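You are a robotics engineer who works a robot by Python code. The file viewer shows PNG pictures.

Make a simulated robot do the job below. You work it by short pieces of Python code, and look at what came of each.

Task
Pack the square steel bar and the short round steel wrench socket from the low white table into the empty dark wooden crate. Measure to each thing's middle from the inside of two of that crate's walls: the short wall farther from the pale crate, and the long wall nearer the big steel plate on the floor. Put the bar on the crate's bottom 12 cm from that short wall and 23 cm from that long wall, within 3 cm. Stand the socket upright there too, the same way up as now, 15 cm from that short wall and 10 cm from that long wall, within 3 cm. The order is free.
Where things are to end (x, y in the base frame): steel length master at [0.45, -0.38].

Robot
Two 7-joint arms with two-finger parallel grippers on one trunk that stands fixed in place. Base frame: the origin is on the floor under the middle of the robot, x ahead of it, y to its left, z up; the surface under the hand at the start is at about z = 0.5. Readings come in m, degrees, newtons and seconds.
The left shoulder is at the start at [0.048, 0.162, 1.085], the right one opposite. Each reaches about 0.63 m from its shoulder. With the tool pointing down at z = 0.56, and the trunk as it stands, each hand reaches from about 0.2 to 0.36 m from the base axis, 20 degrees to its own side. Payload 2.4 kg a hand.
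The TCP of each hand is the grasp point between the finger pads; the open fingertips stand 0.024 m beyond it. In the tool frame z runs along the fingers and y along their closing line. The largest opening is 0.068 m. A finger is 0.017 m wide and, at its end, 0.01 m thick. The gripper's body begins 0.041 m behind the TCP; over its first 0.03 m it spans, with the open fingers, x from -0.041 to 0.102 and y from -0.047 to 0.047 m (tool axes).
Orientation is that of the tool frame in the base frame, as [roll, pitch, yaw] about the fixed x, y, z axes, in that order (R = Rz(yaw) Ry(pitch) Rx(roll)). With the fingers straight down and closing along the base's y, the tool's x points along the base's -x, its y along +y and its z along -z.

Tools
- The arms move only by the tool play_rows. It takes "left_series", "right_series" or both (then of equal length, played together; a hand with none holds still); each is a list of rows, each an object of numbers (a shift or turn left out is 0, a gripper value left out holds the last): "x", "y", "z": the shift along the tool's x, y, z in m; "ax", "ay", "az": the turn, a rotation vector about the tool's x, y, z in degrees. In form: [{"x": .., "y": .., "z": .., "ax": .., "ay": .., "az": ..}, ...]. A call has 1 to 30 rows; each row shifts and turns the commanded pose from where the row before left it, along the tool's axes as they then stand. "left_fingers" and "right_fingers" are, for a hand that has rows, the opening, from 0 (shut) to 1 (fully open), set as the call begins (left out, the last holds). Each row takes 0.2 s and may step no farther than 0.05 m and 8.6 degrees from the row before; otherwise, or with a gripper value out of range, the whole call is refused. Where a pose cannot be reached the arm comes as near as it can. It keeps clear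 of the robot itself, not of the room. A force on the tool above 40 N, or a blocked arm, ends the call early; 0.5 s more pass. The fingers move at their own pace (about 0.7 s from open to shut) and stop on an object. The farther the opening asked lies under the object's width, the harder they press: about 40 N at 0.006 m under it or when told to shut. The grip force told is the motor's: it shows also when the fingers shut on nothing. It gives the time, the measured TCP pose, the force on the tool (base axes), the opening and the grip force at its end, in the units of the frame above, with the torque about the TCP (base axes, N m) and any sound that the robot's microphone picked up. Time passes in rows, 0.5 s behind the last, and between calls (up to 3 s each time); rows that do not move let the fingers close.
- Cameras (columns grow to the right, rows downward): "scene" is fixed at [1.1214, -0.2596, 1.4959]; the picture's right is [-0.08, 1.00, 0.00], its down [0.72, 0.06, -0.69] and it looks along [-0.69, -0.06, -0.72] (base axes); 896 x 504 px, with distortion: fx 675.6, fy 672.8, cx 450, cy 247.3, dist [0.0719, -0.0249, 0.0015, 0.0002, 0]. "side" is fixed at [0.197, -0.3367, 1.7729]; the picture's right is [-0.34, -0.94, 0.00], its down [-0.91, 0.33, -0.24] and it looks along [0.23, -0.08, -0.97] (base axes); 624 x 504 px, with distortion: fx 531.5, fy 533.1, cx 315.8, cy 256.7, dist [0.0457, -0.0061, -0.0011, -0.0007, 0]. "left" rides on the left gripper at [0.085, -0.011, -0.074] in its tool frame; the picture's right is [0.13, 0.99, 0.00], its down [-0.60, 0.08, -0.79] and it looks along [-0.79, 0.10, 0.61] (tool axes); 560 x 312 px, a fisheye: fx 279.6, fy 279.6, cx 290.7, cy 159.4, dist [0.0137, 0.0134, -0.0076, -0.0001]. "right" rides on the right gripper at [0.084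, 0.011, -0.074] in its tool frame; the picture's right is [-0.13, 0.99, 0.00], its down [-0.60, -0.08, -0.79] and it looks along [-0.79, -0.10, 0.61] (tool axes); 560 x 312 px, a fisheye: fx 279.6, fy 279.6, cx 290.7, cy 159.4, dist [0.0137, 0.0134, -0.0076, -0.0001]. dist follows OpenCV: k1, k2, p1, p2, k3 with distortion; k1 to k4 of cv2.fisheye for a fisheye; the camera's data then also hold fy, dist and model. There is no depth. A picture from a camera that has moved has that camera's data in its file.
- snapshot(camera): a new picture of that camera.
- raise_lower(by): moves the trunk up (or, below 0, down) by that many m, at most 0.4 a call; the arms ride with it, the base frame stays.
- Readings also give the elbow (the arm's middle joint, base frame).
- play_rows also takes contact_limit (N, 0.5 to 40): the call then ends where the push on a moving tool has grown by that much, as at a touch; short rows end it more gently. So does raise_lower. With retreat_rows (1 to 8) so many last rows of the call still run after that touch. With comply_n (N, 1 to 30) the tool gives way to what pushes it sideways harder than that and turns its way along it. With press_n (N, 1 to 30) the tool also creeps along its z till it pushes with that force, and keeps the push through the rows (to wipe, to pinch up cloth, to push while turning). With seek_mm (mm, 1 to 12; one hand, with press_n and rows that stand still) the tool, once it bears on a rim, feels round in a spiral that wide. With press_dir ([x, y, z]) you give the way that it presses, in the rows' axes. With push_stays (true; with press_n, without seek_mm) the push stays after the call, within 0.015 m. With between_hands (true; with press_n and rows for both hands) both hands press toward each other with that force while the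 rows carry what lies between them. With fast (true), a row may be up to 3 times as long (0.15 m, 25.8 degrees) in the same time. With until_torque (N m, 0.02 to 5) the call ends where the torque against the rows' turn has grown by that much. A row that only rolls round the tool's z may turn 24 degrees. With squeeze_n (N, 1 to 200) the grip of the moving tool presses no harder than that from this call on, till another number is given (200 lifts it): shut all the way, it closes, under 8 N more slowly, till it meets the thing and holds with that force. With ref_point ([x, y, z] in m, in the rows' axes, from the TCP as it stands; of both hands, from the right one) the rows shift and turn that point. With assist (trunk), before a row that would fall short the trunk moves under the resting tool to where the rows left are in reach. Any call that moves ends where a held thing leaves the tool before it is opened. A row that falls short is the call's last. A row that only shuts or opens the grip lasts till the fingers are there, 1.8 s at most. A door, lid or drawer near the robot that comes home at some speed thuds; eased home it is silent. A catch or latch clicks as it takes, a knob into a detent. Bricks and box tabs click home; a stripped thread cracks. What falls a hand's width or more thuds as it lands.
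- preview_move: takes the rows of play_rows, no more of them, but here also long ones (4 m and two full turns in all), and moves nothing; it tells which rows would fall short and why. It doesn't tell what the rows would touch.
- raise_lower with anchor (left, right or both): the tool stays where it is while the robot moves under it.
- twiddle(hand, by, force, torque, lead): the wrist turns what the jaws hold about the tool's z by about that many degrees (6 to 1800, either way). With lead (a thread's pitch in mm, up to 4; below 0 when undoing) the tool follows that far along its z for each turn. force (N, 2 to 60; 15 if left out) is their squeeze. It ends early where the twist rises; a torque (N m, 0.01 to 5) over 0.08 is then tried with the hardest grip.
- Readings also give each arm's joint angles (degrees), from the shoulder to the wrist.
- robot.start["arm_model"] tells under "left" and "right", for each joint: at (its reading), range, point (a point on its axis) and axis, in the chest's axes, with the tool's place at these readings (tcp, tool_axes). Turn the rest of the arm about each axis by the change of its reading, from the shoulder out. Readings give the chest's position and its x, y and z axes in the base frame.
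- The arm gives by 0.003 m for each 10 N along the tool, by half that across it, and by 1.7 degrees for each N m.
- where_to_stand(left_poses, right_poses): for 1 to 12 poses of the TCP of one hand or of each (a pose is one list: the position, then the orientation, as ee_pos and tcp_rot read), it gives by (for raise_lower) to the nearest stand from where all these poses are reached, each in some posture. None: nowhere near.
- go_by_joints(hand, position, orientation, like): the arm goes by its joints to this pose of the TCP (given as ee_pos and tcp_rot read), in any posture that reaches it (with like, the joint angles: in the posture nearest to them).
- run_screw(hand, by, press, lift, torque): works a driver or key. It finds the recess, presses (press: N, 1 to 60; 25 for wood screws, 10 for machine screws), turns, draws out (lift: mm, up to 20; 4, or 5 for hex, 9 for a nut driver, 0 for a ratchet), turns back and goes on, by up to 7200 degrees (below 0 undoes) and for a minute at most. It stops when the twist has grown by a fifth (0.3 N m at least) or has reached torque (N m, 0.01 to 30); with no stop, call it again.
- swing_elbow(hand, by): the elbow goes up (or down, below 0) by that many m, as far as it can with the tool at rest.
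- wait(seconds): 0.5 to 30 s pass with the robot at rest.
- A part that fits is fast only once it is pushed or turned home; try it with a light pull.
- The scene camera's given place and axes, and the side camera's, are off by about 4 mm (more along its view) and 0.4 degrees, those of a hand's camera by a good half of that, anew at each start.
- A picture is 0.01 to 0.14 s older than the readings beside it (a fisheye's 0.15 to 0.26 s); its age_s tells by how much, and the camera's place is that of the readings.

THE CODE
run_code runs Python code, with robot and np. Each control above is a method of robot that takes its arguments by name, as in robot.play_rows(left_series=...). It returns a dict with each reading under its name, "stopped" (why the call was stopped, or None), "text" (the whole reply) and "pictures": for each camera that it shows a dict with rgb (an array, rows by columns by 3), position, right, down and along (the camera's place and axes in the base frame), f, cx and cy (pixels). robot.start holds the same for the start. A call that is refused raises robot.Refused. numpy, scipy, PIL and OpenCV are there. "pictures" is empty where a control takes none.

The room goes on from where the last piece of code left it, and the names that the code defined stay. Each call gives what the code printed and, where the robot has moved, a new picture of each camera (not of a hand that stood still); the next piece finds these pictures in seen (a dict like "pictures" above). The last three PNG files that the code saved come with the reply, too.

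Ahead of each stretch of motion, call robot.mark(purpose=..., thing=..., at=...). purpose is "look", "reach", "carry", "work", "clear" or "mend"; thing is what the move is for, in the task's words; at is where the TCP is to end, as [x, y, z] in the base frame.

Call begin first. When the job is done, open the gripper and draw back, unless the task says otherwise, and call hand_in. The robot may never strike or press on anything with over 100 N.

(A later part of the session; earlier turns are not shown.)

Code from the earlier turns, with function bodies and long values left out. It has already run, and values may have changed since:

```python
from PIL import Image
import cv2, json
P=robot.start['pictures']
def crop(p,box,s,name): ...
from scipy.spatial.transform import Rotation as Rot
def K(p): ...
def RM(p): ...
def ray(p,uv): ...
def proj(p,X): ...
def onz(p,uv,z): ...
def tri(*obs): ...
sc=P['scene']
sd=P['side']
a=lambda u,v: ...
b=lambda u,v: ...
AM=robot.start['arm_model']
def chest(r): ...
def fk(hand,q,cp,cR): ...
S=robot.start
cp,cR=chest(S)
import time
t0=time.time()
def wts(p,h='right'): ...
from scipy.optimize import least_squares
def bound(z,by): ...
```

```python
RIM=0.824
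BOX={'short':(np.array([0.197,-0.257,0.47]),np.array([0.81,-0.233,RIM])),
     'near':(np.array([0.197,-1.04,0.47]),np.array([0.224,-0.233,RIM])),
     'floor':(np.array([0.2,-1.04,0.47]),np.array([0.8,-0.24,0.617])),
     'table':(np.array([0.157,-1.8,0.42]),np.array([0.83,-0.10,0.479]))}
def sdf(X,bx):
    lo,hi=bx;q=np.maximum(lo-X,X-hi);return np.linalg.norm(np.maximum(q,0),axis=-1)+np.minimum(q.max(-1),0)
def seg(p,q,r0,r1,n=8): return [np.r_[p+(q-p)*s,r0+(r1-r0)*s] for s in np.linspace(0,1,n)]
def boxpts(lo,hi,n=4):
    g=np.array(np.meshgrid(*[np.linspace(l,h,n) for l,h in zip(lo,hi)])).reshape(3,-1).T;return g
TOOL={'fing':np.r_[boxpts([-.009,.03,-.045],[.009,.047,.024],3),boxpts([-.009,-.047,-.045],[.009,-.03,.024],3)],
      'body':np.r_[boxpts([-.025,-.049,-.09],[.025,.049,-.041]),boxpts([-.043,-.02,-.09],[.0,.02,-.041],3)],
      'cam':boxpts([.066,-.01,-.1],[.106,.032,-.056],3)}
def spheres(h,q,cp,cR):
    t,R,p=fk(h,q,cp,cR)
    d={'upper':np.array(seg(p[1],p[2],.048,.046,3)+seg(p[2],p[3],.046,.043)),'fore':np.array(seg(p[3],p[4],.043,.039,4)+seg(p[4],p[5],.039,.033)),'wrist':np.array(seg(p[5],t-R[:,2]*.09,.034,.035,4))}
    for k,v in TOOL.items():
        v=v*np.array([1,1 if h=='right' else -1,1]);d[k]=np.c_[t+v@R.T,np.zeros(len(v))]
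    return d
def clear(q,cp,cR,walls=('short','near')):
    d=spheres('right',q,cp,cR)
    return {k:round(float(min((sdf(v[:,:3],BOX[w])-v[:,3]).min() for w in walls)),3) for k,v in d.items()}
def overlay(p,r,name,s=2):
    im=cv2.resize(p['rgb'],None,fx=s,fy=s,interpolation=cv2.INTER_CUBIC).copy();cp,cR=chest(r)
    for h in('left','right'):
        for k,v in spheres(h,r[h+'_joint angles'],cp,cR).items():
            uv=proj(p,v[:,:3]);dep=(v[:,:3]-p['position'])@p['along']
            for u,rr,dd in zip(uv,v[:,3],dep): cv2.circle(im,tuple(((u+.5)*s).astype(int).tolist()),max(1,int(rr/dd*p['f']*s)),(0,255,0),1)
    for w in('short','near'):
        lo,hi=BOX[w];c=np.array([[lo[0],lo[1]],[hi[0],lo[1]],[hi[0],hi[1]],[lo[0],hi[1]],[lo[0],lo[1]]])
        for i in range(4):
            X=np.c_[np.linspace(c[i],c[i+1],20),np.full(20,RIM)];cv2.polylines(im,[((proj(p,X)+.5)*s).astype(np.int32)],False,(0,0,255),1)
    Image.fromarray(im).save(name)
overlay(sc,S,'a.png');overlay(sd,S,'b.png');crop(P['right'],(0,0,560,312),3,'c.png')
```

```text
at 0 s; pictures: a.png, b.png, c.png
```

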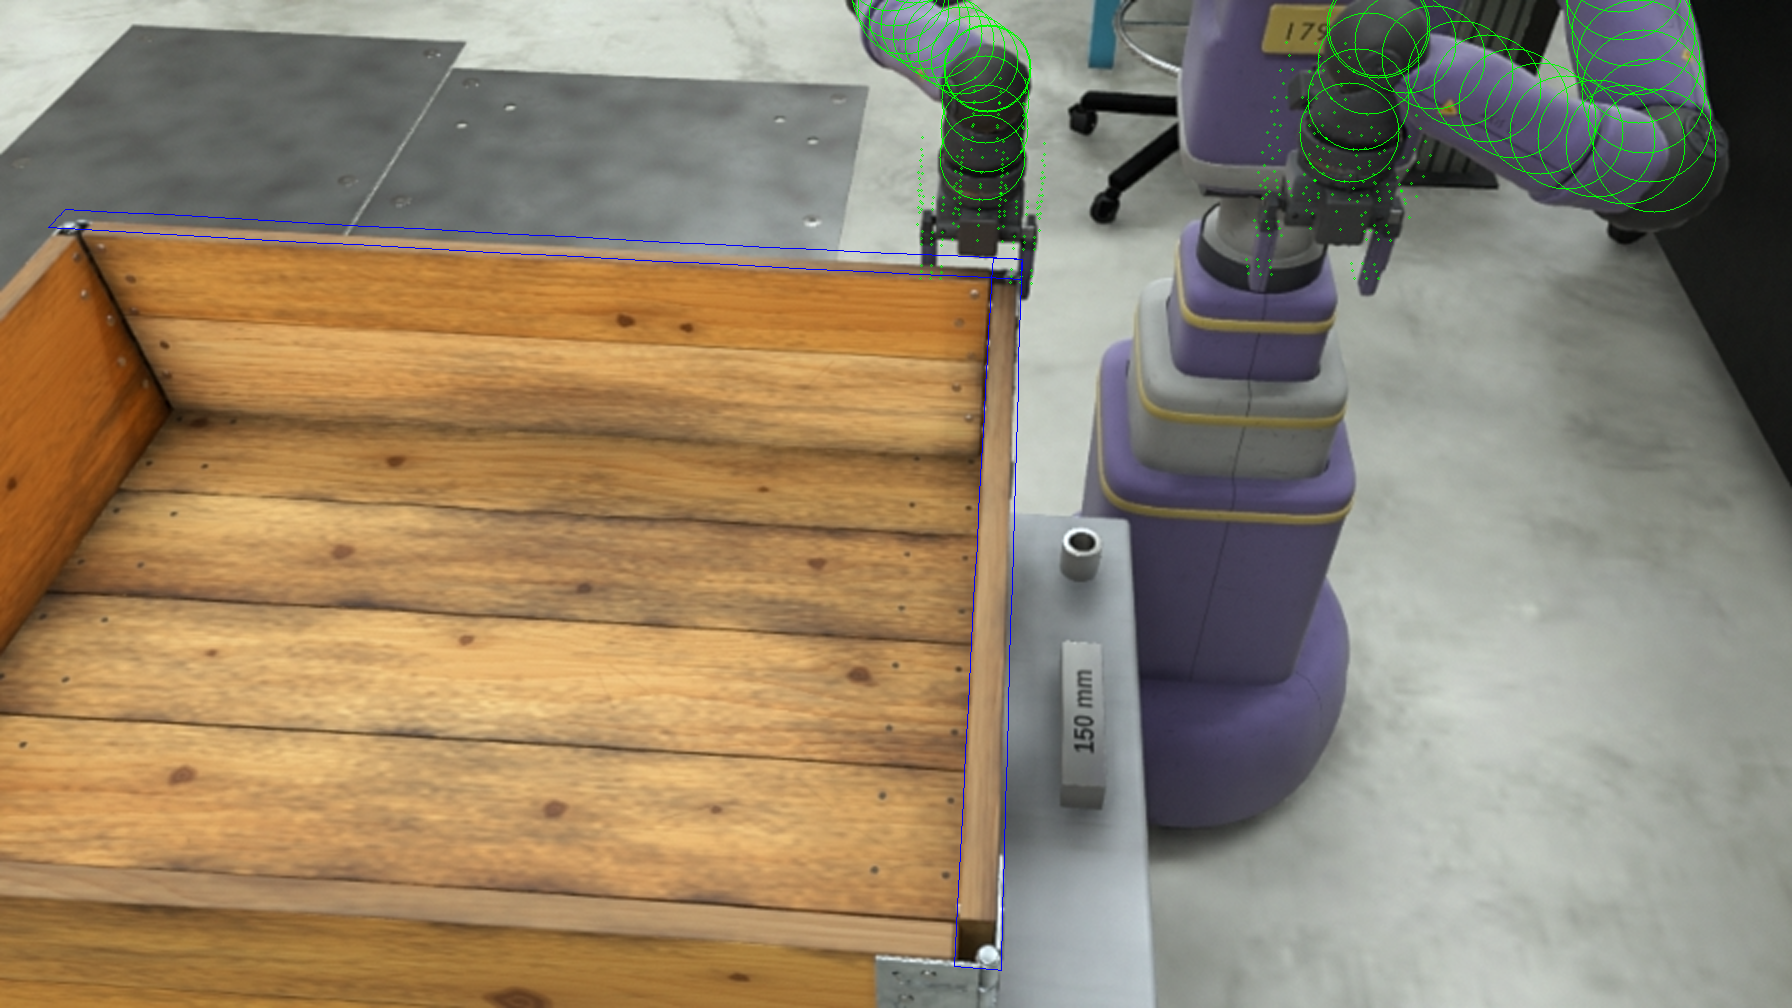

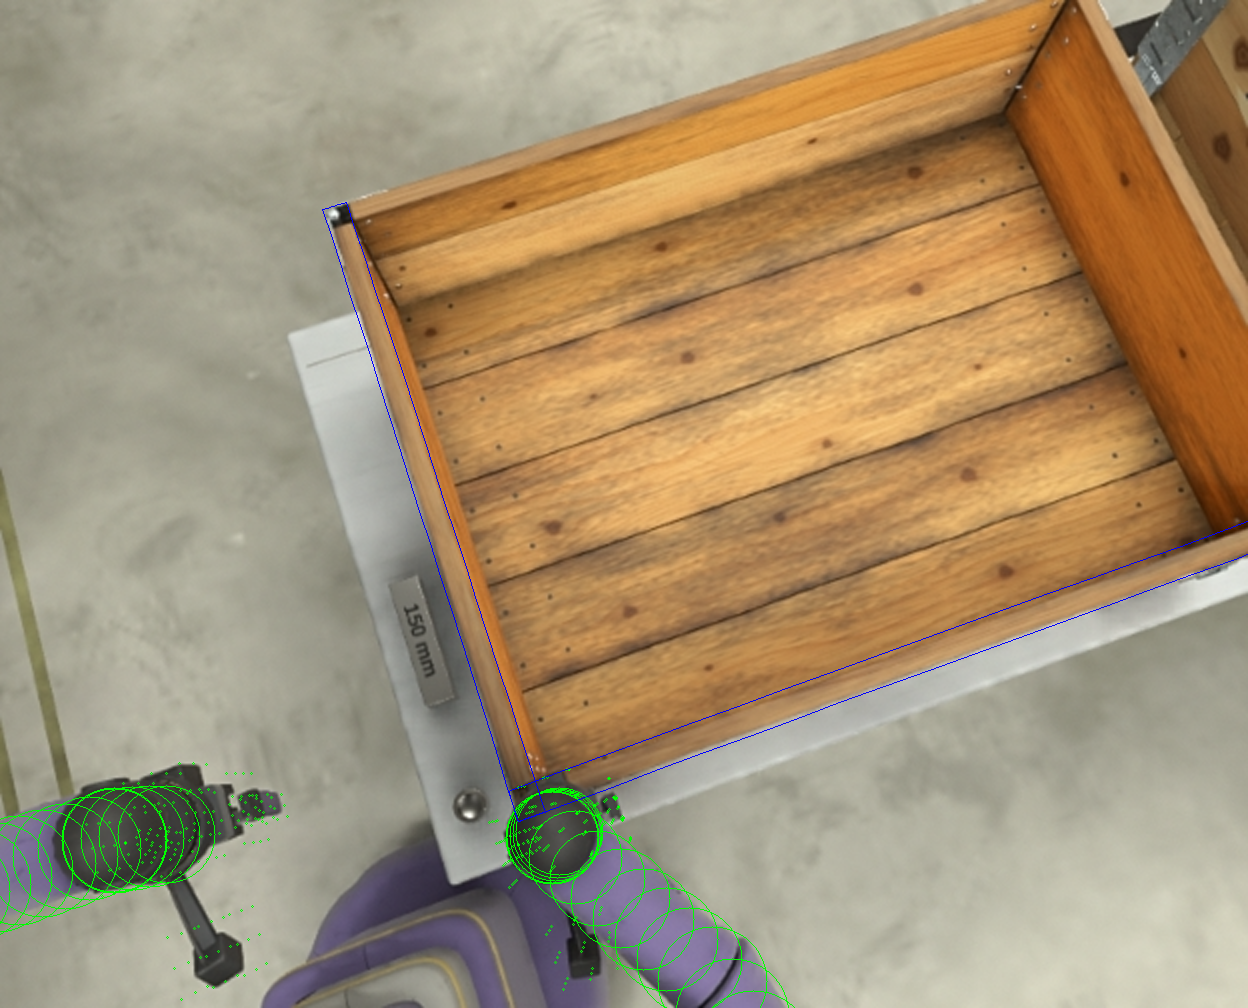

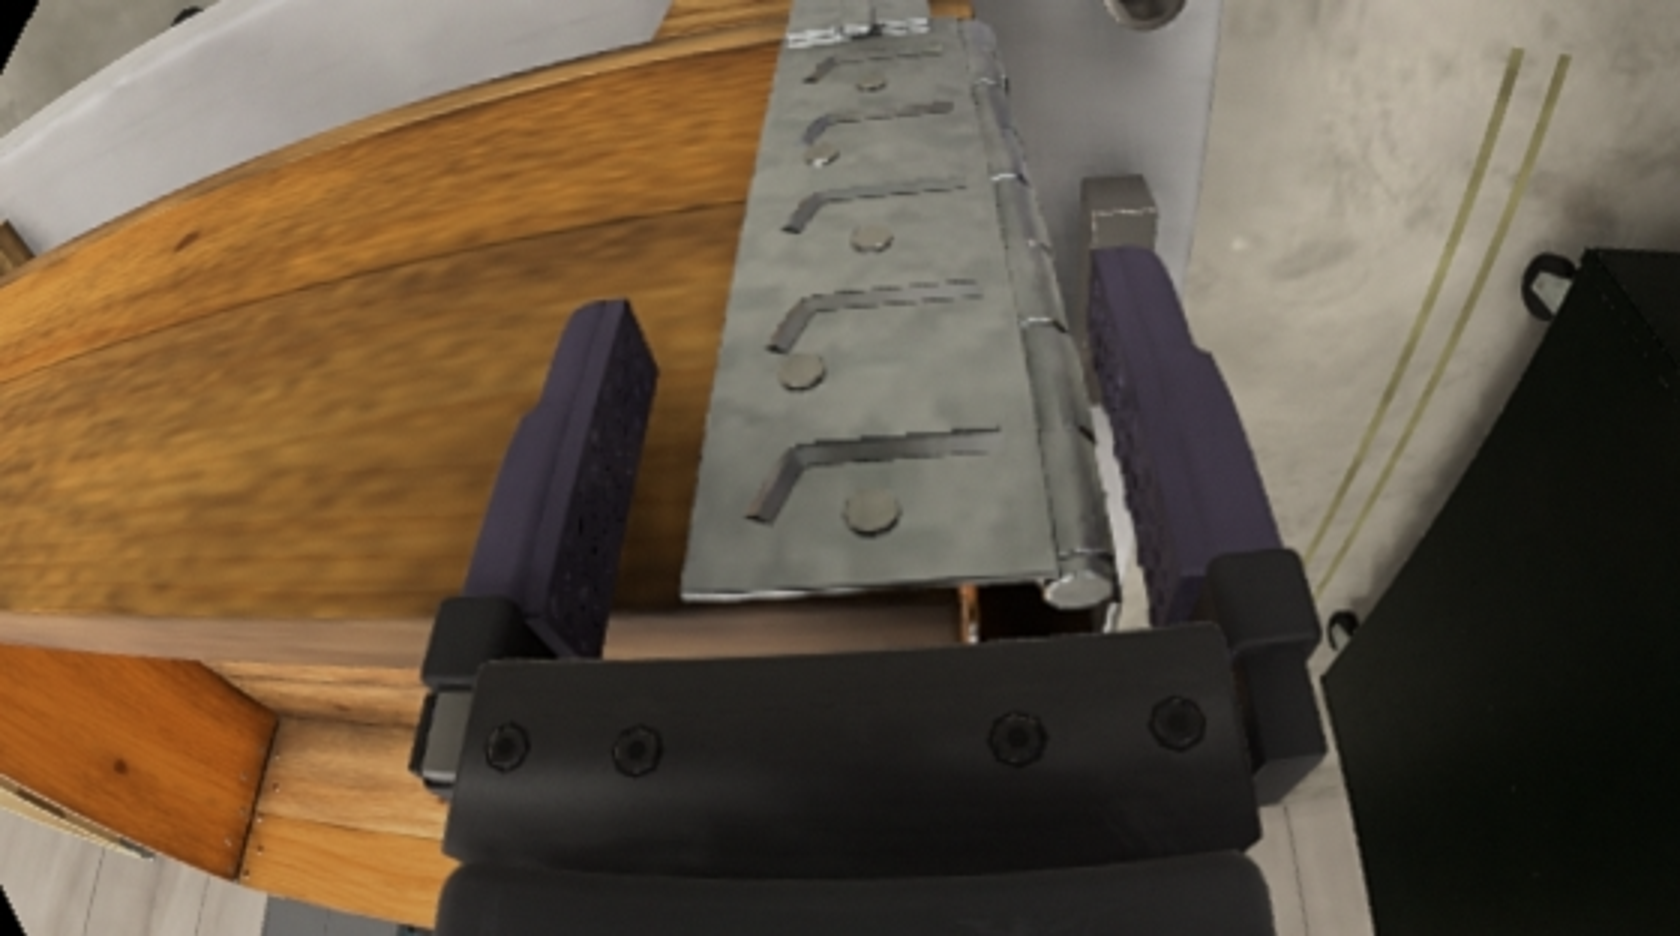

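```python
def pose(r,h='right'): return np.array(r[h+'_ee_pos']),Rot.from_euler('xyz',r[h+'_tcp_rot'],degrees=True).as_matrix()
def adj(p,v):
    q=dict(p);M=RM(p);M2=Rot.from_rotvec(v[:3]).as_matrix()@M
    q['right'],q['down'],q['along']=M2;q['position']=p['position']+M.T@v[3:];return q
a7=lambda u,v:(470+(u+.5)/7-.5,240+(v+.5)/7-.5)
b7=lambda u,v:(170+(u+.5)/7-.5,270+(v+.5)/7-.5)
OBS={}
def ob(n,**k): OBS.setdefault(n,[]).extend([(c,P[c],uv) for c,uv in k.items()])
for n,x,y in [('k1',(858,675),(829,791)),('k2',(817,564),(945,917)),('k3',(554,809),(1031,536)),('k4',(181,775),(1374,433)),('k5',(343,552),(1452,712)),('k6',(395,461),(1509,857)),('k7',(763,489),(1063,1001)),('k8',(466,639),(1240,665)),('k9',(584,588),(1169,776)),('pinfar',(988,955),(501,324))]: ob(n,scene=a(*x),side=b(*y))
ob('tc',scene=a7(662,140),side=b7(388,1210));ob('tc2',side=b(432,501),left=b(705,491))
ob('sock',scene=a7(498,217),side=b7(455,932))
ob('bFL',scene=a7(581,1074),side=b7(170,158),left=b(633,197));ob('bFR',scene=a7(425,1064),side=b7(272,122),left=b(584,193))
ob('bRL',scene=a7(566,574),side=b7(309,586),right=b(1157,208));ob('bRR',scene=a7(429,566),side=b7(404,548),right=b(1092,211))
ob('pin',right=b(1078,590),scene=a(1010,277))
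tl,Rl=pose(S,'left');tr,Rr=pose(S)
KNOWN=[('scene',sc,a(1022,297),tr+Rr@[-.005,.039,.024]),('scene',sc,a(1368,294),tl+Rl@[-.005,.039,.024]),('scene',sc,a(1258,290),tl+Rl@[-.005,-.039,.024]),('side',sd,b(420,1205),tl+Rl@[0,-.044,.022])]
CN=['scene','side','left','right']
def ba():
    names=list(OBS);X0=np.array([tri(*[(p,uv) for c,p,uv in OBS[n]])[0] for n in names])
    def res(v):
        C={c:v[6*i:6*i+6] for i,c in enumerate(CN)};X=dict(zip(names,v[24:].reshape(-1,3)));r=[]
        for c in CN:
            s=1 if c in('scene','side') else .6
            r+=list(C[c][:3]/np.radians(.3*s))+list(C[c][3:]/(np.array([.003,.003,.005])*s))
        for n in names:
            for c,p,uv in OBS[n]: r+=list((proj(adj(p,C[c]),X[n])[0]-uv)/.7)
        for c,p,uv,Y in KNOWN: r+=list((proj(adj(p,C[c]),Y)[0]-uv)/1.3)
        for g in([n for n in names if n[0]=='k'],[n for n in names if n[0]=='b'],['tc','tc2']):
            z=np.array([X[n][2] for n in g]);r+=list((z-z.mean())/.0007)
        r+=[(np.linalg.norm(X['bFL']-X['bRL'])-.15)/.001,(np.linalg.norm(X['bFR']-X['bRR'])-.15)/.001]
        return np.array(r)
    f=least_squares(res,np.r_[np.zeros(24),X0.ravel()],loss='soft_l1',x_scale=.003)
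    print('rms',np.sqrt((f.fun**2).mean()),abs(f.fun).max())
    return {c:f.x[6*i:6*i+6] for i,c in enumerate(CN)},dict(zip(names,f.x[24:].reshape(-1,3)))
C,X=ba()
for c in C:print(c,np.degrees(C[c][:3]).round(2),C[c][3:].round(4))
for n in X:print(n,X[n].round(4))
sc2,sd2=adj(sc,C['scene']),adj(sd,C['side'])
zf=X['k1'][2];zt=X['tc'][2]
print('floor edge',onz(sc2,a(975,457),zf),onz(sc2,a(175,410),zf),onz(sd2,b7(640,530),zf),onz(sd2,b7(518,162),zf),onz(sc2,a(965,771),zf))
print('bar bottom',onz(sc2,a7(569,1154),zt),onz(sc2,a7(422,1142),zt),onz(adj(P['right'],C['right']),b(1144,175),zt))
print('sock',onz(sc2,a7(431,215),X['sock'][2]),onz(sc2,a7(566,220),X['sock'][2]),onz(sc2,a7(490,356),zt))
```

```text
rms 0.38000214620574274 2.140649749160262
scene [-0.64  0.1  -0.15] [-0.0012 -0.0008 -0.0003]
side [ 0.13 -0.2  -0.01] [-0.0004 -0.0002  0.001 ]
left [ 0.07 -0.12 -0.01] [0.0012 0.0006 0.0013]
right [ 0.02 -0.07 -0.05] [-0.0003  0.0004  0.0004]
k1 [ 0.4754 -0.3481  0.6315]
k2 [ 0.3599 -0.3957  0.6314]
k3 [ 0.6119 -0.5563  0.6316]
k4 [ 0.6014 -0.8351  0.6316]
k5 [ 0.3767 -0.801   0.6315]
k6 [ 0.2633 -0.7955  0.6315]
k7 [ 0.2745 -0.455   0.6315]
k8 [ 0.4629 -0.6678  0.6316]
k9 [ 0.4021 -0.5867  0.6315]
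pinfar [ 0.7939 -0.2437  0.8256]
tc [ 0.1537 -0.1068  0.4926]
tc2 [ 0.8635 -0.1109  0.4926]
sock [ 0.2277 -0.1592  0.5351]
bFL [ 0.4984 -0.1447  0.5317]
bFR [ 0.4984 -0.18    0.5314]
bRL [ 0.3484 -0.1445  0.5314]
bRR [ 0.3486 -0.1791  0.5314]
pin [ 0.2068 -0.2443  0.8287]
floor edge [ 0.2179791  -0.26620671  0.63151958] [ 0.21135136 -1.0219126   0.63151958] [ 0.31761193 -0.2603404   0.63151958] [ 0.43719602 -0.26001324  0.63151958] [ 0.55759689 -0.26004462  0.63151958]
bar bottom [ 0.49539697 -0.14300478  0.49256846] [ 0.49500933 -0.17820196  0.49256846] [ 0.35247019 -0.14177017  0.49256846]
sock [ 0.22836421 -0.17771819  0.53507512] [ 0.22736222 -0.14080798  0.53507512] [ 0.24151267 -0.15793921  0.49256846]
at 0 s; pictures: none, as the robot has not moved
```

```python
RIM=0.831
BOX={'short':(np.array([0.197,-0.262,0.49]),np.array([0.80,-0.237,RIM])),
     'near':(np.array([0.197,-1.04,0.49]),np.array([0.223,-0.237,RIM]))}
RNG=np.array(AM['right']['range'])
def trunk(by):
    t=np.radians(6.75-36*by) if by<0.1875 else 0
    return np.array([0.269*np.sin(t),-0.0022,1.0867+by]),Rot.from_euler('y',t).as_matrix()
R0=np.diag([-1.,1,-1])
def ori(tilt=0,yaw=0,roll=0): # tilt>0: fingers point ahead, wrist toward the camera's side
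    return Rot.from_euler('z',yaw,degrees=True).as_matrix()@Rot.from_euler('x',roll,degrees=True).as_matrix()@Rot.from_euler('y',-tilt,degrees=True).as_matrix()@R0
def swivel(p):
    s,e,w=p[1],p[3],p[5];u=(w-s)/np.linalg.norm(w-s)
    out=np.array([0,-1.,0]);out-=u*(out@u);out/=np.linalg.norm(out);dn=np.cross(u,out)
    return np.degrees(np.arctan2((e-s)@out,(e-s)@dn))
def ik(t,R,sw,cp,cR,q0=None):
    def res(q):
        tt,RR,p=fk('right',q,cp,cR)
        return np.r_[(tt-t)*100,Rot.from_matrix(RR@R.T).as_rotvec()*20,((swivel(p)-sw+180)%360-180)*.05]
    best=None
    for q in ([q0] if q0 is not None else [[20,20,-sw*.9,50,np.clip(sw,-150,150),-60,0],[20,20,-sw*.9,50,np.clip(sw-180,-150,150),40,0]]):
        f=least_squares(res,np.clip(q,RNG[:,0]+.01,RNG[:,1]-.01),bounds=(RNG[:,0],RNG[:,1]),max_nfev=40)
        if best is None or f.cost<best.cost: best=f
        if f.cost<1e-4:break
    return best.x,best.cost
print(swivel(fk('right',S['right_joint angles'],*chest(S))[2]))
def scan(n,t,R,by,sws):
    for sw in sws:
        q,c=ik(np.array(t),R,sw,*trunk(by));print(n,by,sw,q.round(0),'ok' if c<1e-3 else 'FAIL',fk('right',q,*trunk(by))[2][3].round(3),clear(q,*trunk(by)))
for tilt,by in((0,-.2),(15,-.14)):
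    scan(f'barpick t{tilt}',[.4235,-.162,.523],ori(tilt),by,(-15,0,15,30))
    scan(f'barplace t{tilt}',[.45,-.38,.66],ori(tilt),by,(80,100,120,140))
scan('barplace t15',[.45,-.38,.66],ori(15),-.1,(80,100,120,140))
scan('barpick t15',[.4235,-.162,.523],ori(15),-.1,(0,15,30))
```

```text
49.39105755967177
barpick t0 -0.2 -15 [ 39.  -9.  12.  76. -13. -99. -10.] ok [ 0.204 -0.131  0.679] {'upper': 0.059, 'fore': 0.042, 'wrist': 0.04, 'fing': 0.028, 'body': 0.026, 'cam': 0.065}
barpick t0 -0.2 0 [  38.   -0.    0.   76.   -0. -100.    0.] ok [ 0.202 -0.162  0.675] {'upper': 0.032, 'fore': 0.032, 'wrist': 0.04, 'fing': 0.028, 'body': 0.026, 'cam': 0.065}
barpick t0 -0.2 15 [ 39.   9. -12.  76.  13. -99.  10.] ok [ 0.204 -0.194  0.679] {'upper': 0.0, 'fore': 0.0, 'wrist': 0.04, 'fing': 0.028, 'body': 0.026, 'cam': 0.065}
barpick t0 -0.2 30 [ 41.  17. -25.  76.  26. -96.  19.] ok [ 0.21  -0.223  0.689] {'upper': -0.029, 'fore': -0.029, 'wrist': 0.04, 'fing': 0.028, 'body': 0.026, 'cam': 0.065}
barplace t0 -0.2 80 [ 87.  56. -74.  55.  82. -86.  -2.] ok [ 0.231 -0.347  0.845] {'upper': -0.027, 'fore': -0.027, 'wrist': 0.083, 'fing': 0.071, 'body': 0.069, 'cam': 0.086}
barplace t0 -0.2 100 [ 103.   56. -105.   55.   99.  -76.   -2.] ok [ 0.235 -0.346  0.874] {'upper': 0.001, 'fore': 0.001, 'wrist': 0.083, 'fing': 0.071, 'body': 0.069, 'cam': 0.086}
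barplace t0 -0.2 120 [ 116.   52. -134.   55.  118.  -67.   -5.] ok [ 0.244 -0.338  0.9  ] {'upper': 0.021, 'fore': 0.029, 'wrist': 0.083, 'fing': 0.071, 'body': 0.069, 'cam': 0.086}
barplace t0 -0.2 140 [ 120.   48. -147.   54.  129.  -63.   -9.] FAIL [ 0.252 -0.329  0.911] {'upper': 0.029, 'fore': 0.042, 'wrist': 0.083, 'fing': 0.071, 'body': 0.069, 'cam': 0.086}
barpick t15 -0.14 -15 [ 28.  -8.  13.  71.  -9. -71.  -9.] ok [ 0.164 -0.133  0.724] {'upper': 0.066, 'fore': 0.042, 'wrist': 0.04, 'fing': 0.028, 'body': 0.026, 'cam': 0.065}
barpick t15 -0.14 0 [ 27.  -0.  -0.  71.  -0. -72.   0.] ok [ 0.161 -0.162  0.721] {'upper': 0.04, 'fore': 0.034, 'wrist': 0.04, 'fing': 0.028, 'body': 0.026, 'cam': 0.065}
barpick t15 -0.14 15 [ 28.   8. -13.  71.   9. -71.  10.] ok [ 0.164 -0.191  0.724] {'upper': 0.013, 'fore': 0.007, 'wrist': 0.04, 'fing': 0.028, 'body': 0.026, 'cam': 0.065}
barpick t15 -0.14 30 [ 31.  16. -26.  71.  18. -69.  19.] ok [ 0.171 -0.218  0.732] {'upper': -0.011, 'fore': -0.019, 'wrist': 0.04, 'fing': 0.028, 'body': 0.026, 'cam': 0.065}
barplace t15 -0.14 80 [ 71.  61. -72.  63.  81. -60.   2.] ok [ 0.194 -0.359  0.88 ] {'upper': 0.006, 'fore': -0.002, 'wrist': 0.083, 'fing': 0.071, 'body': 0.069, 'cam': 0.086}
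barplace t15 -0.14 100 [  92.   61. -108.   63.   97.  -49.    2.] ok [ 0.206 -0.359  0.912] {'upper': 0.038, 'fore': 0.028, 'wrist': 0.083, 'fing': 0.071, 'body': 0.069, 'cam': 0.086}
barplace t15 -0.14 120 [ 108.   55. -139.   63.  118.  -39.   -3.] ok [ 0.222 -0.349  0.941] {'upper': 0.067, 'fore': 0.057, 'wrist': 0.083, 'fing': 0.071, 'body': 0.069, 'cam': 0.086}
barplace t15 -0.14 140 [ 111.   52. -147.   63.  126.  -36.   -7.] FAIL [ 0.23  -0.343  0.948] {'upper': 0.074, 'fore': 0.066, 'wrist': 0.083, 'fing': 0.071, 'body': 0.069, 'cam': 0.086}
barplace t15 -0.1 80 [ 67.  54. -75.  51.  84. -54.  -4.] ok [ 0.204 -0.34   0.903] {'upper': 0.029, 'fore': 0.017, 'wrist': 0.083, 'fing': 0.071, 'body': 0.069, 'cam': 0.086}
barplace t15 -0.1 100 [  81.   54. -105.   51.  102.  -45.   -5.] ok [ 0.216 -0.34   0.926] {'upper': 0.052, 'fore': 0.042, 'wrist': 0.083, 'fing': 0.071, 'body': 0.069, 'cam': 0.086}
barplace t15 -0.1 120 [  93.   50. -132.   51.  124.  -37.  -10.] ok [ 0.23  -0.333  0.947] {'upper': 0.073, 'fore': 0.064, 'wrist': 0.083, 'fing': 0.071, 'body': 0.069, 'cam': 0.086}
barplace t15 -0.1 140 [  98.   46. -147.   50.  141.  -33.  -17.] FAIL [ 0.241 -0.324  0.956] {'upper': 0.083, 'fore': 0.076, 'wrist': 0.083, 'fing': 0.071, 'body': 0.069, 'cam': 0.086}
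barpick t15 -0.1 0 [ 32.  -0.   0.  52.  -0. -59.   0.] ok [ 0.176 -0.162  0.771] {'upper': 0.035, 'fore': 0.033, 'wrist': 0.04, 'fing': 0.028, 'body': 0.026, 'cam': 0.065}
barpick t15 -0.1 15 [ 32.   6. -14.  52.   9. -58.   8.] ok [ 0.178 -0.182  0.773] {'upper': 0.015, 'fore': 0.014, 'wrist': 0.04, 'fing': 0.028, 'body': 0.026, 'cam': 0.065}
barpick t15 -0.1 30 [ 35.  12. -28.  52.  18. -56.  16.] ok [ 0.183 -0.201  0.778] {'upper': -0.004, 'fore': -0.004, 'wrist': 0.04, 'fing': 0.028, 'body': 0.026, 'cam': 0.065}
at 0 s; pictures: none, as the robot has not moved
```

```python
from scipy.interpolate import PchipInterpolator, CubicSpline
def path(start,wps,step=0.028,rstep=6,nmin=3):
    T=np.array([start[0]]+[np.array(w[0],float) for w in wps]);Rs=[start[1]]+[w[1] for w in wps]
    V=np.array([Rot.from_matrix(R@Rs[0].T).as_rotvec() for R in Rs])
    k=step/np.radians(rstep);Y=np.c_[T,V*k];u=np.r_[0,np.cumsum(np.linalg.norm(np.diff(Y,axis=0),axis=1)+1e-9)]
    f=PchipInterpolator(u,Y);uu=np.linspace(0,u[-1],600);D=np.diff(f(uu),axis=0)
    L=np.r_[0,np.cumsum(np.maximum(np.linalg.norm(D[:,:3],axis=1),np.linalg.norm(D[:,3:],axis=1)))]
    n=max(nmin,int(np.ceil(L[-1]/step+2)))
    w=np.minimum(1,np.minimum(np.arange(1,n+1),np.arange(n,0,-1))/3);s=np.cumsum(w)/w.sum()*L[-1]
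    Z=f(np.interp(s,L,uu));return [(z[:3],Rot.from_rotvec(z[3:]/k).as_matrix()@Rs[0]) for z in Z]
def rows(start,ps):
    out=[];t,R=start
    for t2,R2 in ps:
        d=R.T@(t2-t);v=Rot.from_matrix(R.T@R2).as_rotvec(degrees=True)
        out.append(dict(zip(('x','y','z','ax','ay','az'),map(float,np.r_[d,v]))));t,R=t2,R2
    return out
def jac(q,cp,cR):
    t,R,_=fk('right',q,cp,cR);J=[]
    for i in range(7):
        d=q.copy();d[i]+=.01;t2,R2,_=fk('right',d,cp,cR);J.append(np.r_[t2-t,Rot.from_matrix(R2@R.T).as_rotvec()]/.01)
    return t,R,np.array(J).T
def sim(q,ps,cp,cR,show=True,off=np.zeros(3)):
    q=np.array(q,float)
    for t,R in ps:
        for g in (.25,.34,.5,1,1,1):
            tt,RR,J=jac(q,cp,cR);q=q+g*np.linalg.pinv(J)@np.r_[t+off-tt,Rot.from_matrix(R@RR.T).as_rotvec()]
        p=fk('right',q,cp,cR)[2]
        if show:
            c=clear(q,cp,cR);k=min(c,key=c.get);print(t.round(3),q.round(0),'sw',round(swivel(p)),p[3].round(3),k,c[k],'arm',min(c['upper'],c['fore']))
    return q
def rep(r):
    global last;last=r
    print({k:v for k,v in r.items() if k not in('text','pictures') and not k.startswith('left')},r.get('left_ee_pos'))
    q=r['right_joint angles'];print('swivel',round(swivel(fk('right',q,*chest(r))[2])),clear(q,*chest(r)))
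np.set_printoptions(suppress=True,linewidth=200)
st=pose(S)
ps=path(st,[([.170,-.235,.819],ori(-12)),([.175,-.175,.812],ori(-14)),([.24,-.155,.775],ori(-4)),([.415,-.16,.685],ori(15))])
sim(S['right_joint angles'],ps,*chest(S));print(robot.preview_move(right_series=rows(st,ps))['text'])
```

```text
[ 0.18  -0.27   0.817] [-33.  55.  22. 142.  57. -99.  31.] sw 51 [-0.015 -0.364  0.97 ] fing 0.008 arm 0.119
[ 0.175 -0.262  0.818] [ -29.   57.   17.  141.   60. -102.   35.] sw 54 [-0.003 -0.368  0.971] fing 0.012 arm 0.118
[ 0.17  -0.242  0.819] [ -18.   60.    5.  141.   63. -107.   42.] sw 57 [ 0.021 -0.37   0.965] fing 0.016 arm 0.112
[ 0.171 -0.216  0.818] [  -7.   56.   -8.  142.   62. -112.   49.] sw 55 [ 0.041 -0.359  0.946] fing 0.015 arm 0.101
[ 0.173 -0.189  0.815] [   1.   50.  -17.  142.   59. -117.   54.] sw 52 [ 0.058 -0.341  0.923] fing 0.013 arm 0.085
[ 0.182 -0.168  0.807] [   7.   44.  -24.  140.   55. -119.   56.] sw 49 [ 0.072 -0.322  0.906] fing 0.022 arm 0.067
[ 0.204 -0.16   0.794] [  10.   42.  -28.  136.   49. -116.   53.] sw 49 [ 0.081 -0.313  0.9  ] body 0.028 arm 0.055
[ 0.227 -0.156  0.782] [  12.   40.  -30.  131.   44. -112.   50.] sw 49 [ 0.089 -0.307  0.897] body 0.032 arm 0.045
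[ 0.25  -0.155  0.769] [  14.   39.  -32.  125.   41. -107.   47.] sw 49 [ 0.096 -0.303  0.895] body 0.033 arm 0.035
[ 0.274 -0.155  0.757] [  17.   38.  -33.  120.   38. -103.   44.] sw 49 [ 0.104 -0.297  0.893] fore 0.026 arm 0.026
[ 0.297 -0.155  0.744] [ 19.  36. -35. 113.  35. -98.  41.] sw 48 [ 0.112 -0.29   0.891] fore 0.017 arm 0.017
[ 0.32  -0.156  0.732] [ 21.  34. -36. 107.  33. -93.  39.] sw 47 [ 0.121 -0.283  0.89 ] fore 0.009 arm 0.009
[ 0.344 -0.156  0.72 ] [ 24.  31. -36.  99.  31. -88.  36.] sw 47 [ 0.131 -0.274  0.889] fore 0.003 arm 0.003
[ 0.368 -0.157  0.708] [ 27.  29. -37.  91.  29. -82.  33.] sw 46 [ 0.142 -0.264  0.888] fore -0.002 arm -0.002
[ 0.391 -0.158  0.697] [ 30.  26. -38.  82.  28. -76.  30.] sw 45 [ 0.155 -0.253  0.889] fore -0.005 arm -0.005
[ 0.407 -0.159  0.689] [ 32.  24. -38.  76.  27. -72.  28.] sw 44 [ 0.165 -0.244  0.891] fore -0.005 arm -0.005
[ 0.415 -0.16   0.685] [ 34.  23. -38.  72.  27. -70.  27.] sw 44 [ 0.17  -0.24   0.892] fore -0.005 arm -0.005
every row is in reach
at 0 s; pictures: scene, side
```

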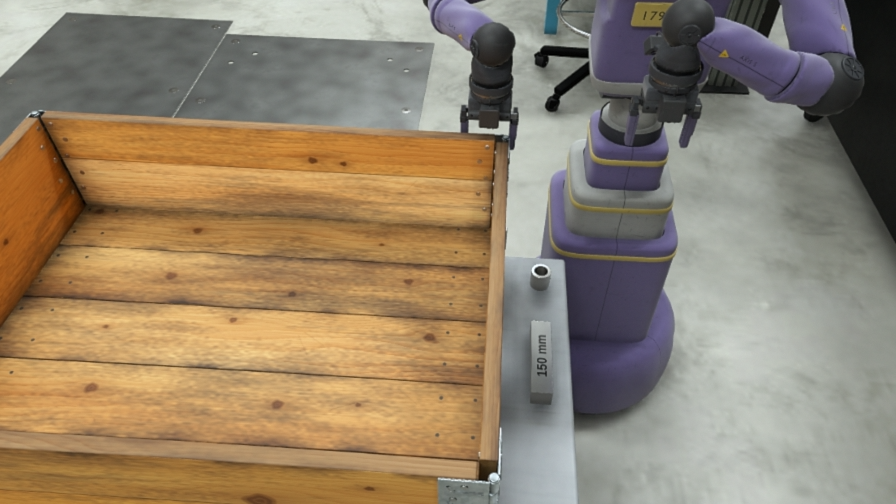

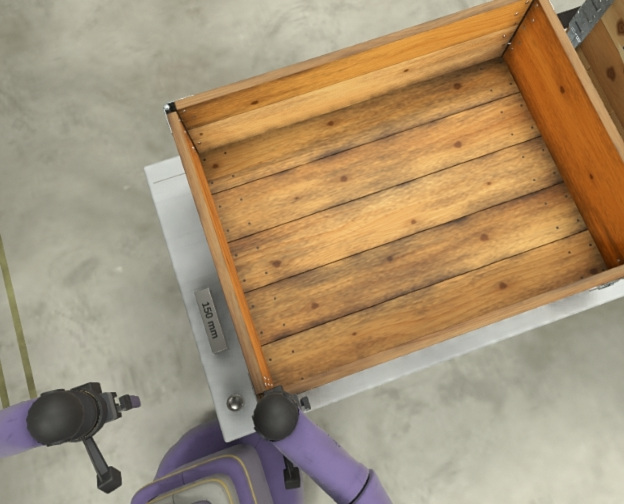

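```python
ps=path(st,[([.169,-.24,.818],ori(-10)),([.175,-.175,.810],ori(-12)),([.24,-.153,.795],ori(0)),([.42,-.155,.765],ori(15))])
sim(S['right_joint angles'],ps,*chest(S));print(robot.preview_move(right_series=rows(st,ps))['text'])
scan('pre',[.42,-.155,.765],ori(15),0,(0,15,30,45,60,75))
```

```text
[ 0.179 -0.269  0.817] [-33.  55.  22. 142.  57. -99.  31.] sw 51 [-0.016 -0.364  0.969] fing 0.008 arm 0.119
[ 0.174 -0.26   0.818] [ -29.   57.   17.  142.   59. -102.   35.] sw 53 [-0.004 -0.367  0.97 ] fing 0.013 arm 0.117
[ 0.169 -0.237  0.818] [ -19.   59.    4.  143.   61. -106.   43.] sw 56 [ 0.02  -0.368  0.963] fing 0.017 arm 0.112
[ 0.17  -0.211  0.816] [  -8.   55.   -8.  144.   59. -111.   50.] sw 54 [ 0.039 -0.356  0.943] fing 0.016 arm 0.101
[ 0.173 -0.185  0.812] [   0.   49.  -18.  143.   56. -116.   54.] sw 51 [ 0.055 -0.337  0.92 ] fing 0.014 arm 0.084
[ 0.187 -0.165  0.806] [   6.   44.  -25.  141.   51. -118.   55.] sw 49 [ 0.07  -0.32   0.904] fing 0.025 arm 0.067
[ 0.211 -0.156  0.801] [  10.   42.  -28.  138.   46. -116.   54.] sw 48 [ 0.081 -0.312  0.899] body 0.033 arm 0.057
[ 0.237 -0.153  0.796] [  13.   40.  -29.  134.   42. -112.   51.] sw 48 [ 0.091 -0.307  0.897] body 0.035 arm 0.049
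[ 0.263 -0.153  0.79 ] [  16.   39.  -30.  130.   39. -109.   48.] sw 48 [ 0.102 -0.303  0.897] body 0.035 arm 0.041
[ 0.289 -0.153  0.786] [  19.   38.  -31.  124.   37. -105.   45.] sw 47 [ 0.112 -0.297  0.896] fore 0.034 arm 0.034
[ 0.315 -0.153  0.781] [  22.   36.  -32.  118.   35. -102.   43.] sw 47 [ 0.124 -0.291  0.896] fore 0.03 arm 0.03
[ 0.341 -0.153  0.777] [ 26.  34. -33. 112.  33. -98.  40.] sw 46 [ 0.136 -0.284  0.897] fore 0.028 arm 0.028
[ 0.368 -0.154  0.773] [ 29.  32. -34. 105.  32. -95.  37.] sw 45 [ 0.15  -0.276  0.898] fore 0.026 arm 0.026
[ 0.394 -0.154  0.769] [ 33.  29. -35.  97.  31. -91.  34.] sw 44 [ 0.164 -0.266  0.901] fore 0.027 arm 0.027
[ 0.411 -0.155  0.766] [ 36.  27. -35.  92.  31. -89.  32.] sw 44 [ 0.174 -0.259  0.904] fore 0.028 arm 0.028
[ 0.42  -0.155  0.765] [ 37.  27. -36.  89.  31. -87.  31.] sw 43 [ 0.18  -0.256  0.906] fore 0.029 arm 0.029
every row is in reach
pre 0 0 [ 28.  -1.  -1.  89.  -1. -95.   1.] ok [ 0.161 -0.158  0.873] {'upper': 0.053, 'fore': 0.048, 'wrist': 0.05, 'fing': 0.035, 'body': 0.033, 'cam': 0.072}
pre 0 15 [ 29.   9. -12.  89.  11. -95.  12.] ok [ 0.164 -0.195  0.877] {'upper': 0.027, 'fore': 0.023, 'wrist': 0.05, 'fing': 0.035, 'body': 0.033, 'cam': 0.072}
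pre 0 30 [ 33.  19. -24.  89.  22. -92.  22.] ok [ 0.171 -0.229  0.889] {'upper': 0.021, 'fore': 0.017, 'wrist': 0.05, 'fing': 0.035, 'body': 0.033, 'cam': 0.072}
pre 0 45 [ 38.  27. -37.  89.  32. -87.  32.] ok [ 0.181 -0.259  0.909] {'upper': 0.037, 'fore': 0.031, 'wrist': 0.05, 'fing': 0.035, 'body': 0.033, 'cam': 0.072}
pre 0 60 [ 46.  35. -53.  89.  41. -80.  41.] ok [ 0.194 -0.281  0.935] {'upper': 0.061, 'fore': 0.051, 'wrist': 0.05, 'fing': 0.035, 'body': 0.033, 'cam': 0.072}
pre 0 75 [ 58.  39. -70.  89.  50. -72.  48.] ok [ 0.209 -0.295  0.966] {'upper': 0.092, 'fore': 0.071, 'wrist': 0.05, 'fing': 0.035, 'body': 0.033, 'cam': 0.072}
at 0 s; pictures: scene, side
```

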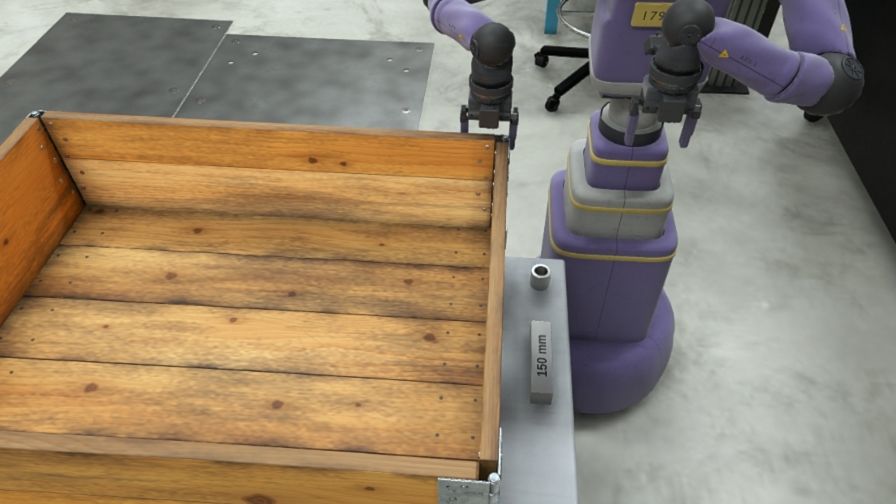

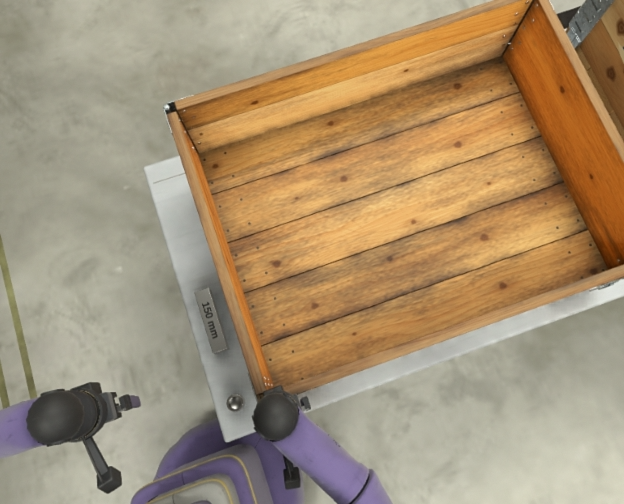

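```python
ps=path(st,[([.169,-.24,.819],ori(-11)),([.175,-.175,.811],ori(-13)),([.24,-.153,.798],ori(0)),([.42,-.157,.775],ori(15))])
print(robot.preview_move(right_series=rows(st,ps))['text'])
robot.mark(purpose='reach',thing='square steel bar',at=[.424,-.162,.523])
r=robot.play_rows(right_series=rows(st,ps));cmd=ps[-1];rep(r)
print(sim(S['right_joint angles'],ps,*chest(S),show=False))
```

```text
every row is in reach
{'stopped': None, 't': 4.5, 'right_ee_pos': [0.4193, -0.1565, 0.7755], 'right_tcp_rot': [179.9, 14.9, -179.9], 'right_force': [-0.7, 0.0, -0.1], 'right_wrist_torque': [-0.01, 0.0, -0.01], 'right_finger_gap': 0.068, 'right_finger_force': 0.1, 'right_joint angles': [44.9, 35.0, -48.8, 92.6, 40.3, -84.0, 40.1], 'right_elbow': [0.1929, -0.283, 0.9344], "right joints allow a turn about the tool's z of": [190.0, -230.0], 'trunk travel left (down, up)': [-0.3, 0.55], 'chest position': [0.0333, -0.0003, 1.0875], 'chest axes': [[0.9929, 0.0001, -0.1191], [0.0, 1.0, 0.0011], [0.1191, -0.0011, 0.9929]]} [0.2753, -0.022, 0.9043]
swivel 57 {'upper': 0.06, 'fore': 0.054, 'wrist': 0.055, 'fing': 0.036, 'body': 0.034, 'cam': 0.073}
[ 38.21058756  27.42484435 -35.30077924  90.40734317  31.71954296 -89.14738454  31.1026124 ]
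at 4 s; pictures: scene, right, side
```

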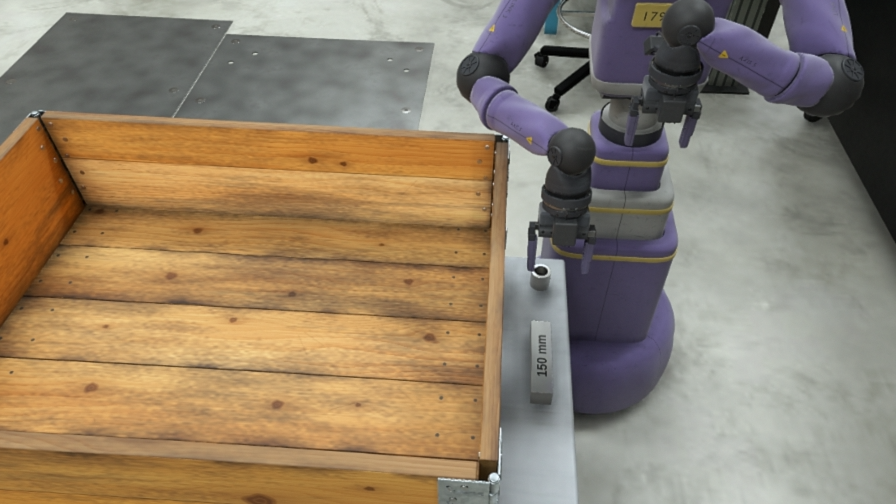

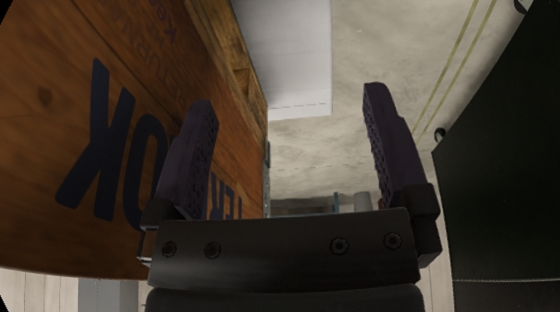

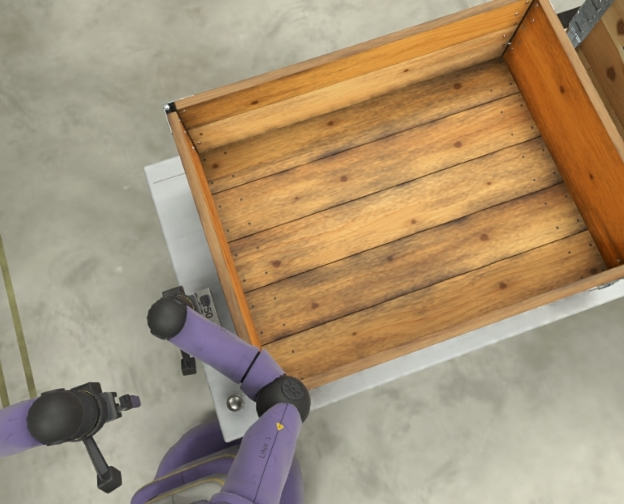

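```python
r=robot.swing_elbow(hand='right',by=-0.08);rep(r);print(r['text'][:300])
```

```text
{'stopped': None, 't': 5.7, 'right_ee_pos': [0.4193, -0.1564, 0.7756], 'right_tcp_rot': [179.8, 14.8, -179.8], 'right_force': [-0.3, -0.6, 0.4], 'right_wrist_torque': [0.01, 0.01, -0.01], 'right_finger_gap': 0.068, 'right_finger_force': 0.0, 'right_joint angles': [29.0, 8.4, -10.1, 92.6, 9.8, -98.2, 10.4], 'right_elbow': [0.1618, -0.1921, 0.8765], 'right hand out of reach, approached as far as the arm can': 'row 1', 'trunk travel left (down, up)': [-0.3, 0.55], 'chest position': [0.0331, 0.0001, 1.0873], 'chest axes': [[0.9929, 0.0, -0.1193], [0.0, 1.0, 0.0004], [0.1193, -0.0004, 0.9929]]} [0.2753, -0.0216, 0.9043]
swivel 13 {'upper': 0.03, 'fore': 0.026, 'wrist': 0.054, 'fing': 0.036, 'body': 0.034, 'cam': 0.072}
t: 5.7
left_ee_pos: [0.2753, -0.0216, 0.9043]
left_tcp_rot: [179.9, -0.1, -180.0]
left_force: [0.1, -0.3, -0.2]
left_wrist_torque: [0.01, 0.05, -0.02]
left_finger_gap: 0.0681
left_finger_force: 0.0
left_joint angles: [69.5, 10.7, -67.5, 115.7, 71.2, -115.6, 95.4]
left_elbow: [0.2666, 0.1822, 0.987]
at 6 s; pictures: scene, side
```

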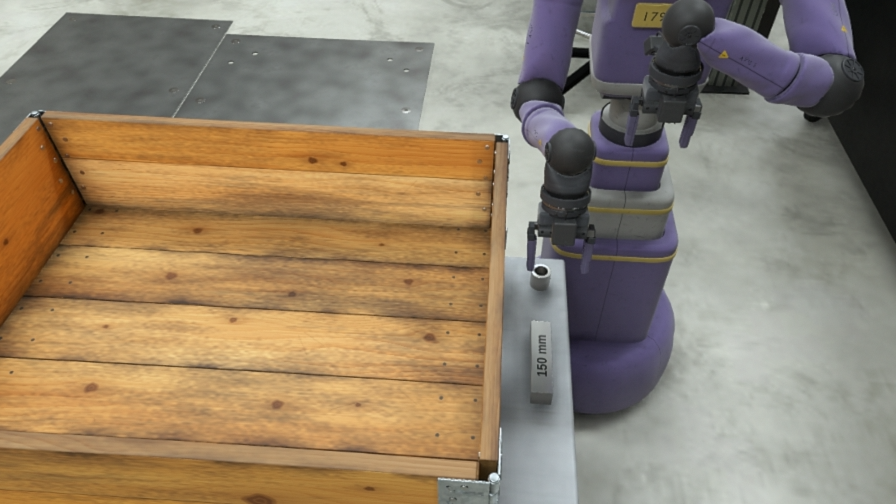

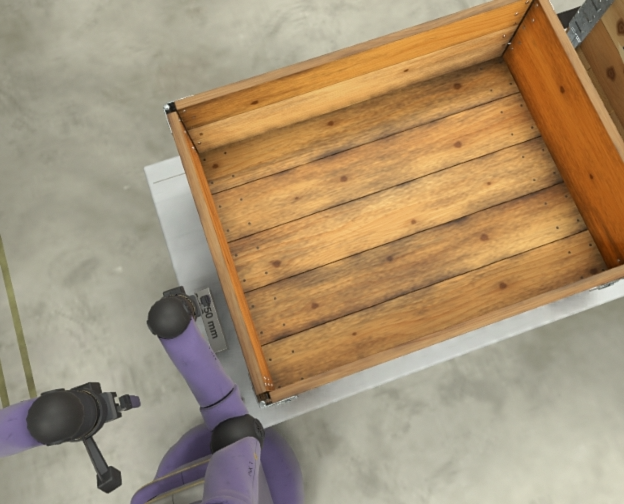

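```python
def jsim(q0,q1,cp,cR,n=8):
    for s in np.linspace(0,1,n):
        q=np.array(q0)*(1-s)+np.array(q1)*s;t,R,p=fk('right',q,cp,cR);c=clear(q,cp,cR);k=min(c,key=c.get)
        print(t.round(3),Rot.from_matrix(R@R0.T).as_euler('yxz',degrees=True).round(0),'sw',round(swivel(p)),k,c[k])
tg=np.array([.422,-.16,.675]);q1,c=ik(tg,ori(15),-5,*chest(r));print(q1,c)
jsim(r['right_joint angles'],q1,*chest(r))
ss=adj(seen['side'],C['side']);s2=adj(seen['scene'],C['scene'])
overlay(s2,r,'a.png');crop(seen['side'],(200,340,320,460),8,'b.png')
```

```text
[ 27.80311868  -2.71801789   4.26221817  66.30302201  -3.22301037 -72.27497954  -2.94993463] 3.9998229842135104e-22
[ 0.417 -0.154  0.779] [-15.   0.   0.] sw 13 fore 0.026
[ 0.422 -0.158  0.766] [-15.   0.  -1.] sw 11 fore 0.029
[ 0.426 -0.16   0.752] [-16.   0.  -1.] sw 8 body 0.027
[ 0.428 -0.162  0.738] [-16.   0.  -1.] sw 5 body 0.025
[ 0.429 -0.164  0.723] [-16.   0.  -1.] sw 3 body 0.024
[ 0.428 -0.164  0.707] [-16.   0.  -1.] sw 0 body 0.024
[ 0.426 -0.163  0.691] [-15.   0.  -1.] sw -2 body 0.025
[ 0.422 -0.16   0.675] [-15.   0.   0.] sw -5 body 0.028
at 6 s; pictures: a.png, b.png
```

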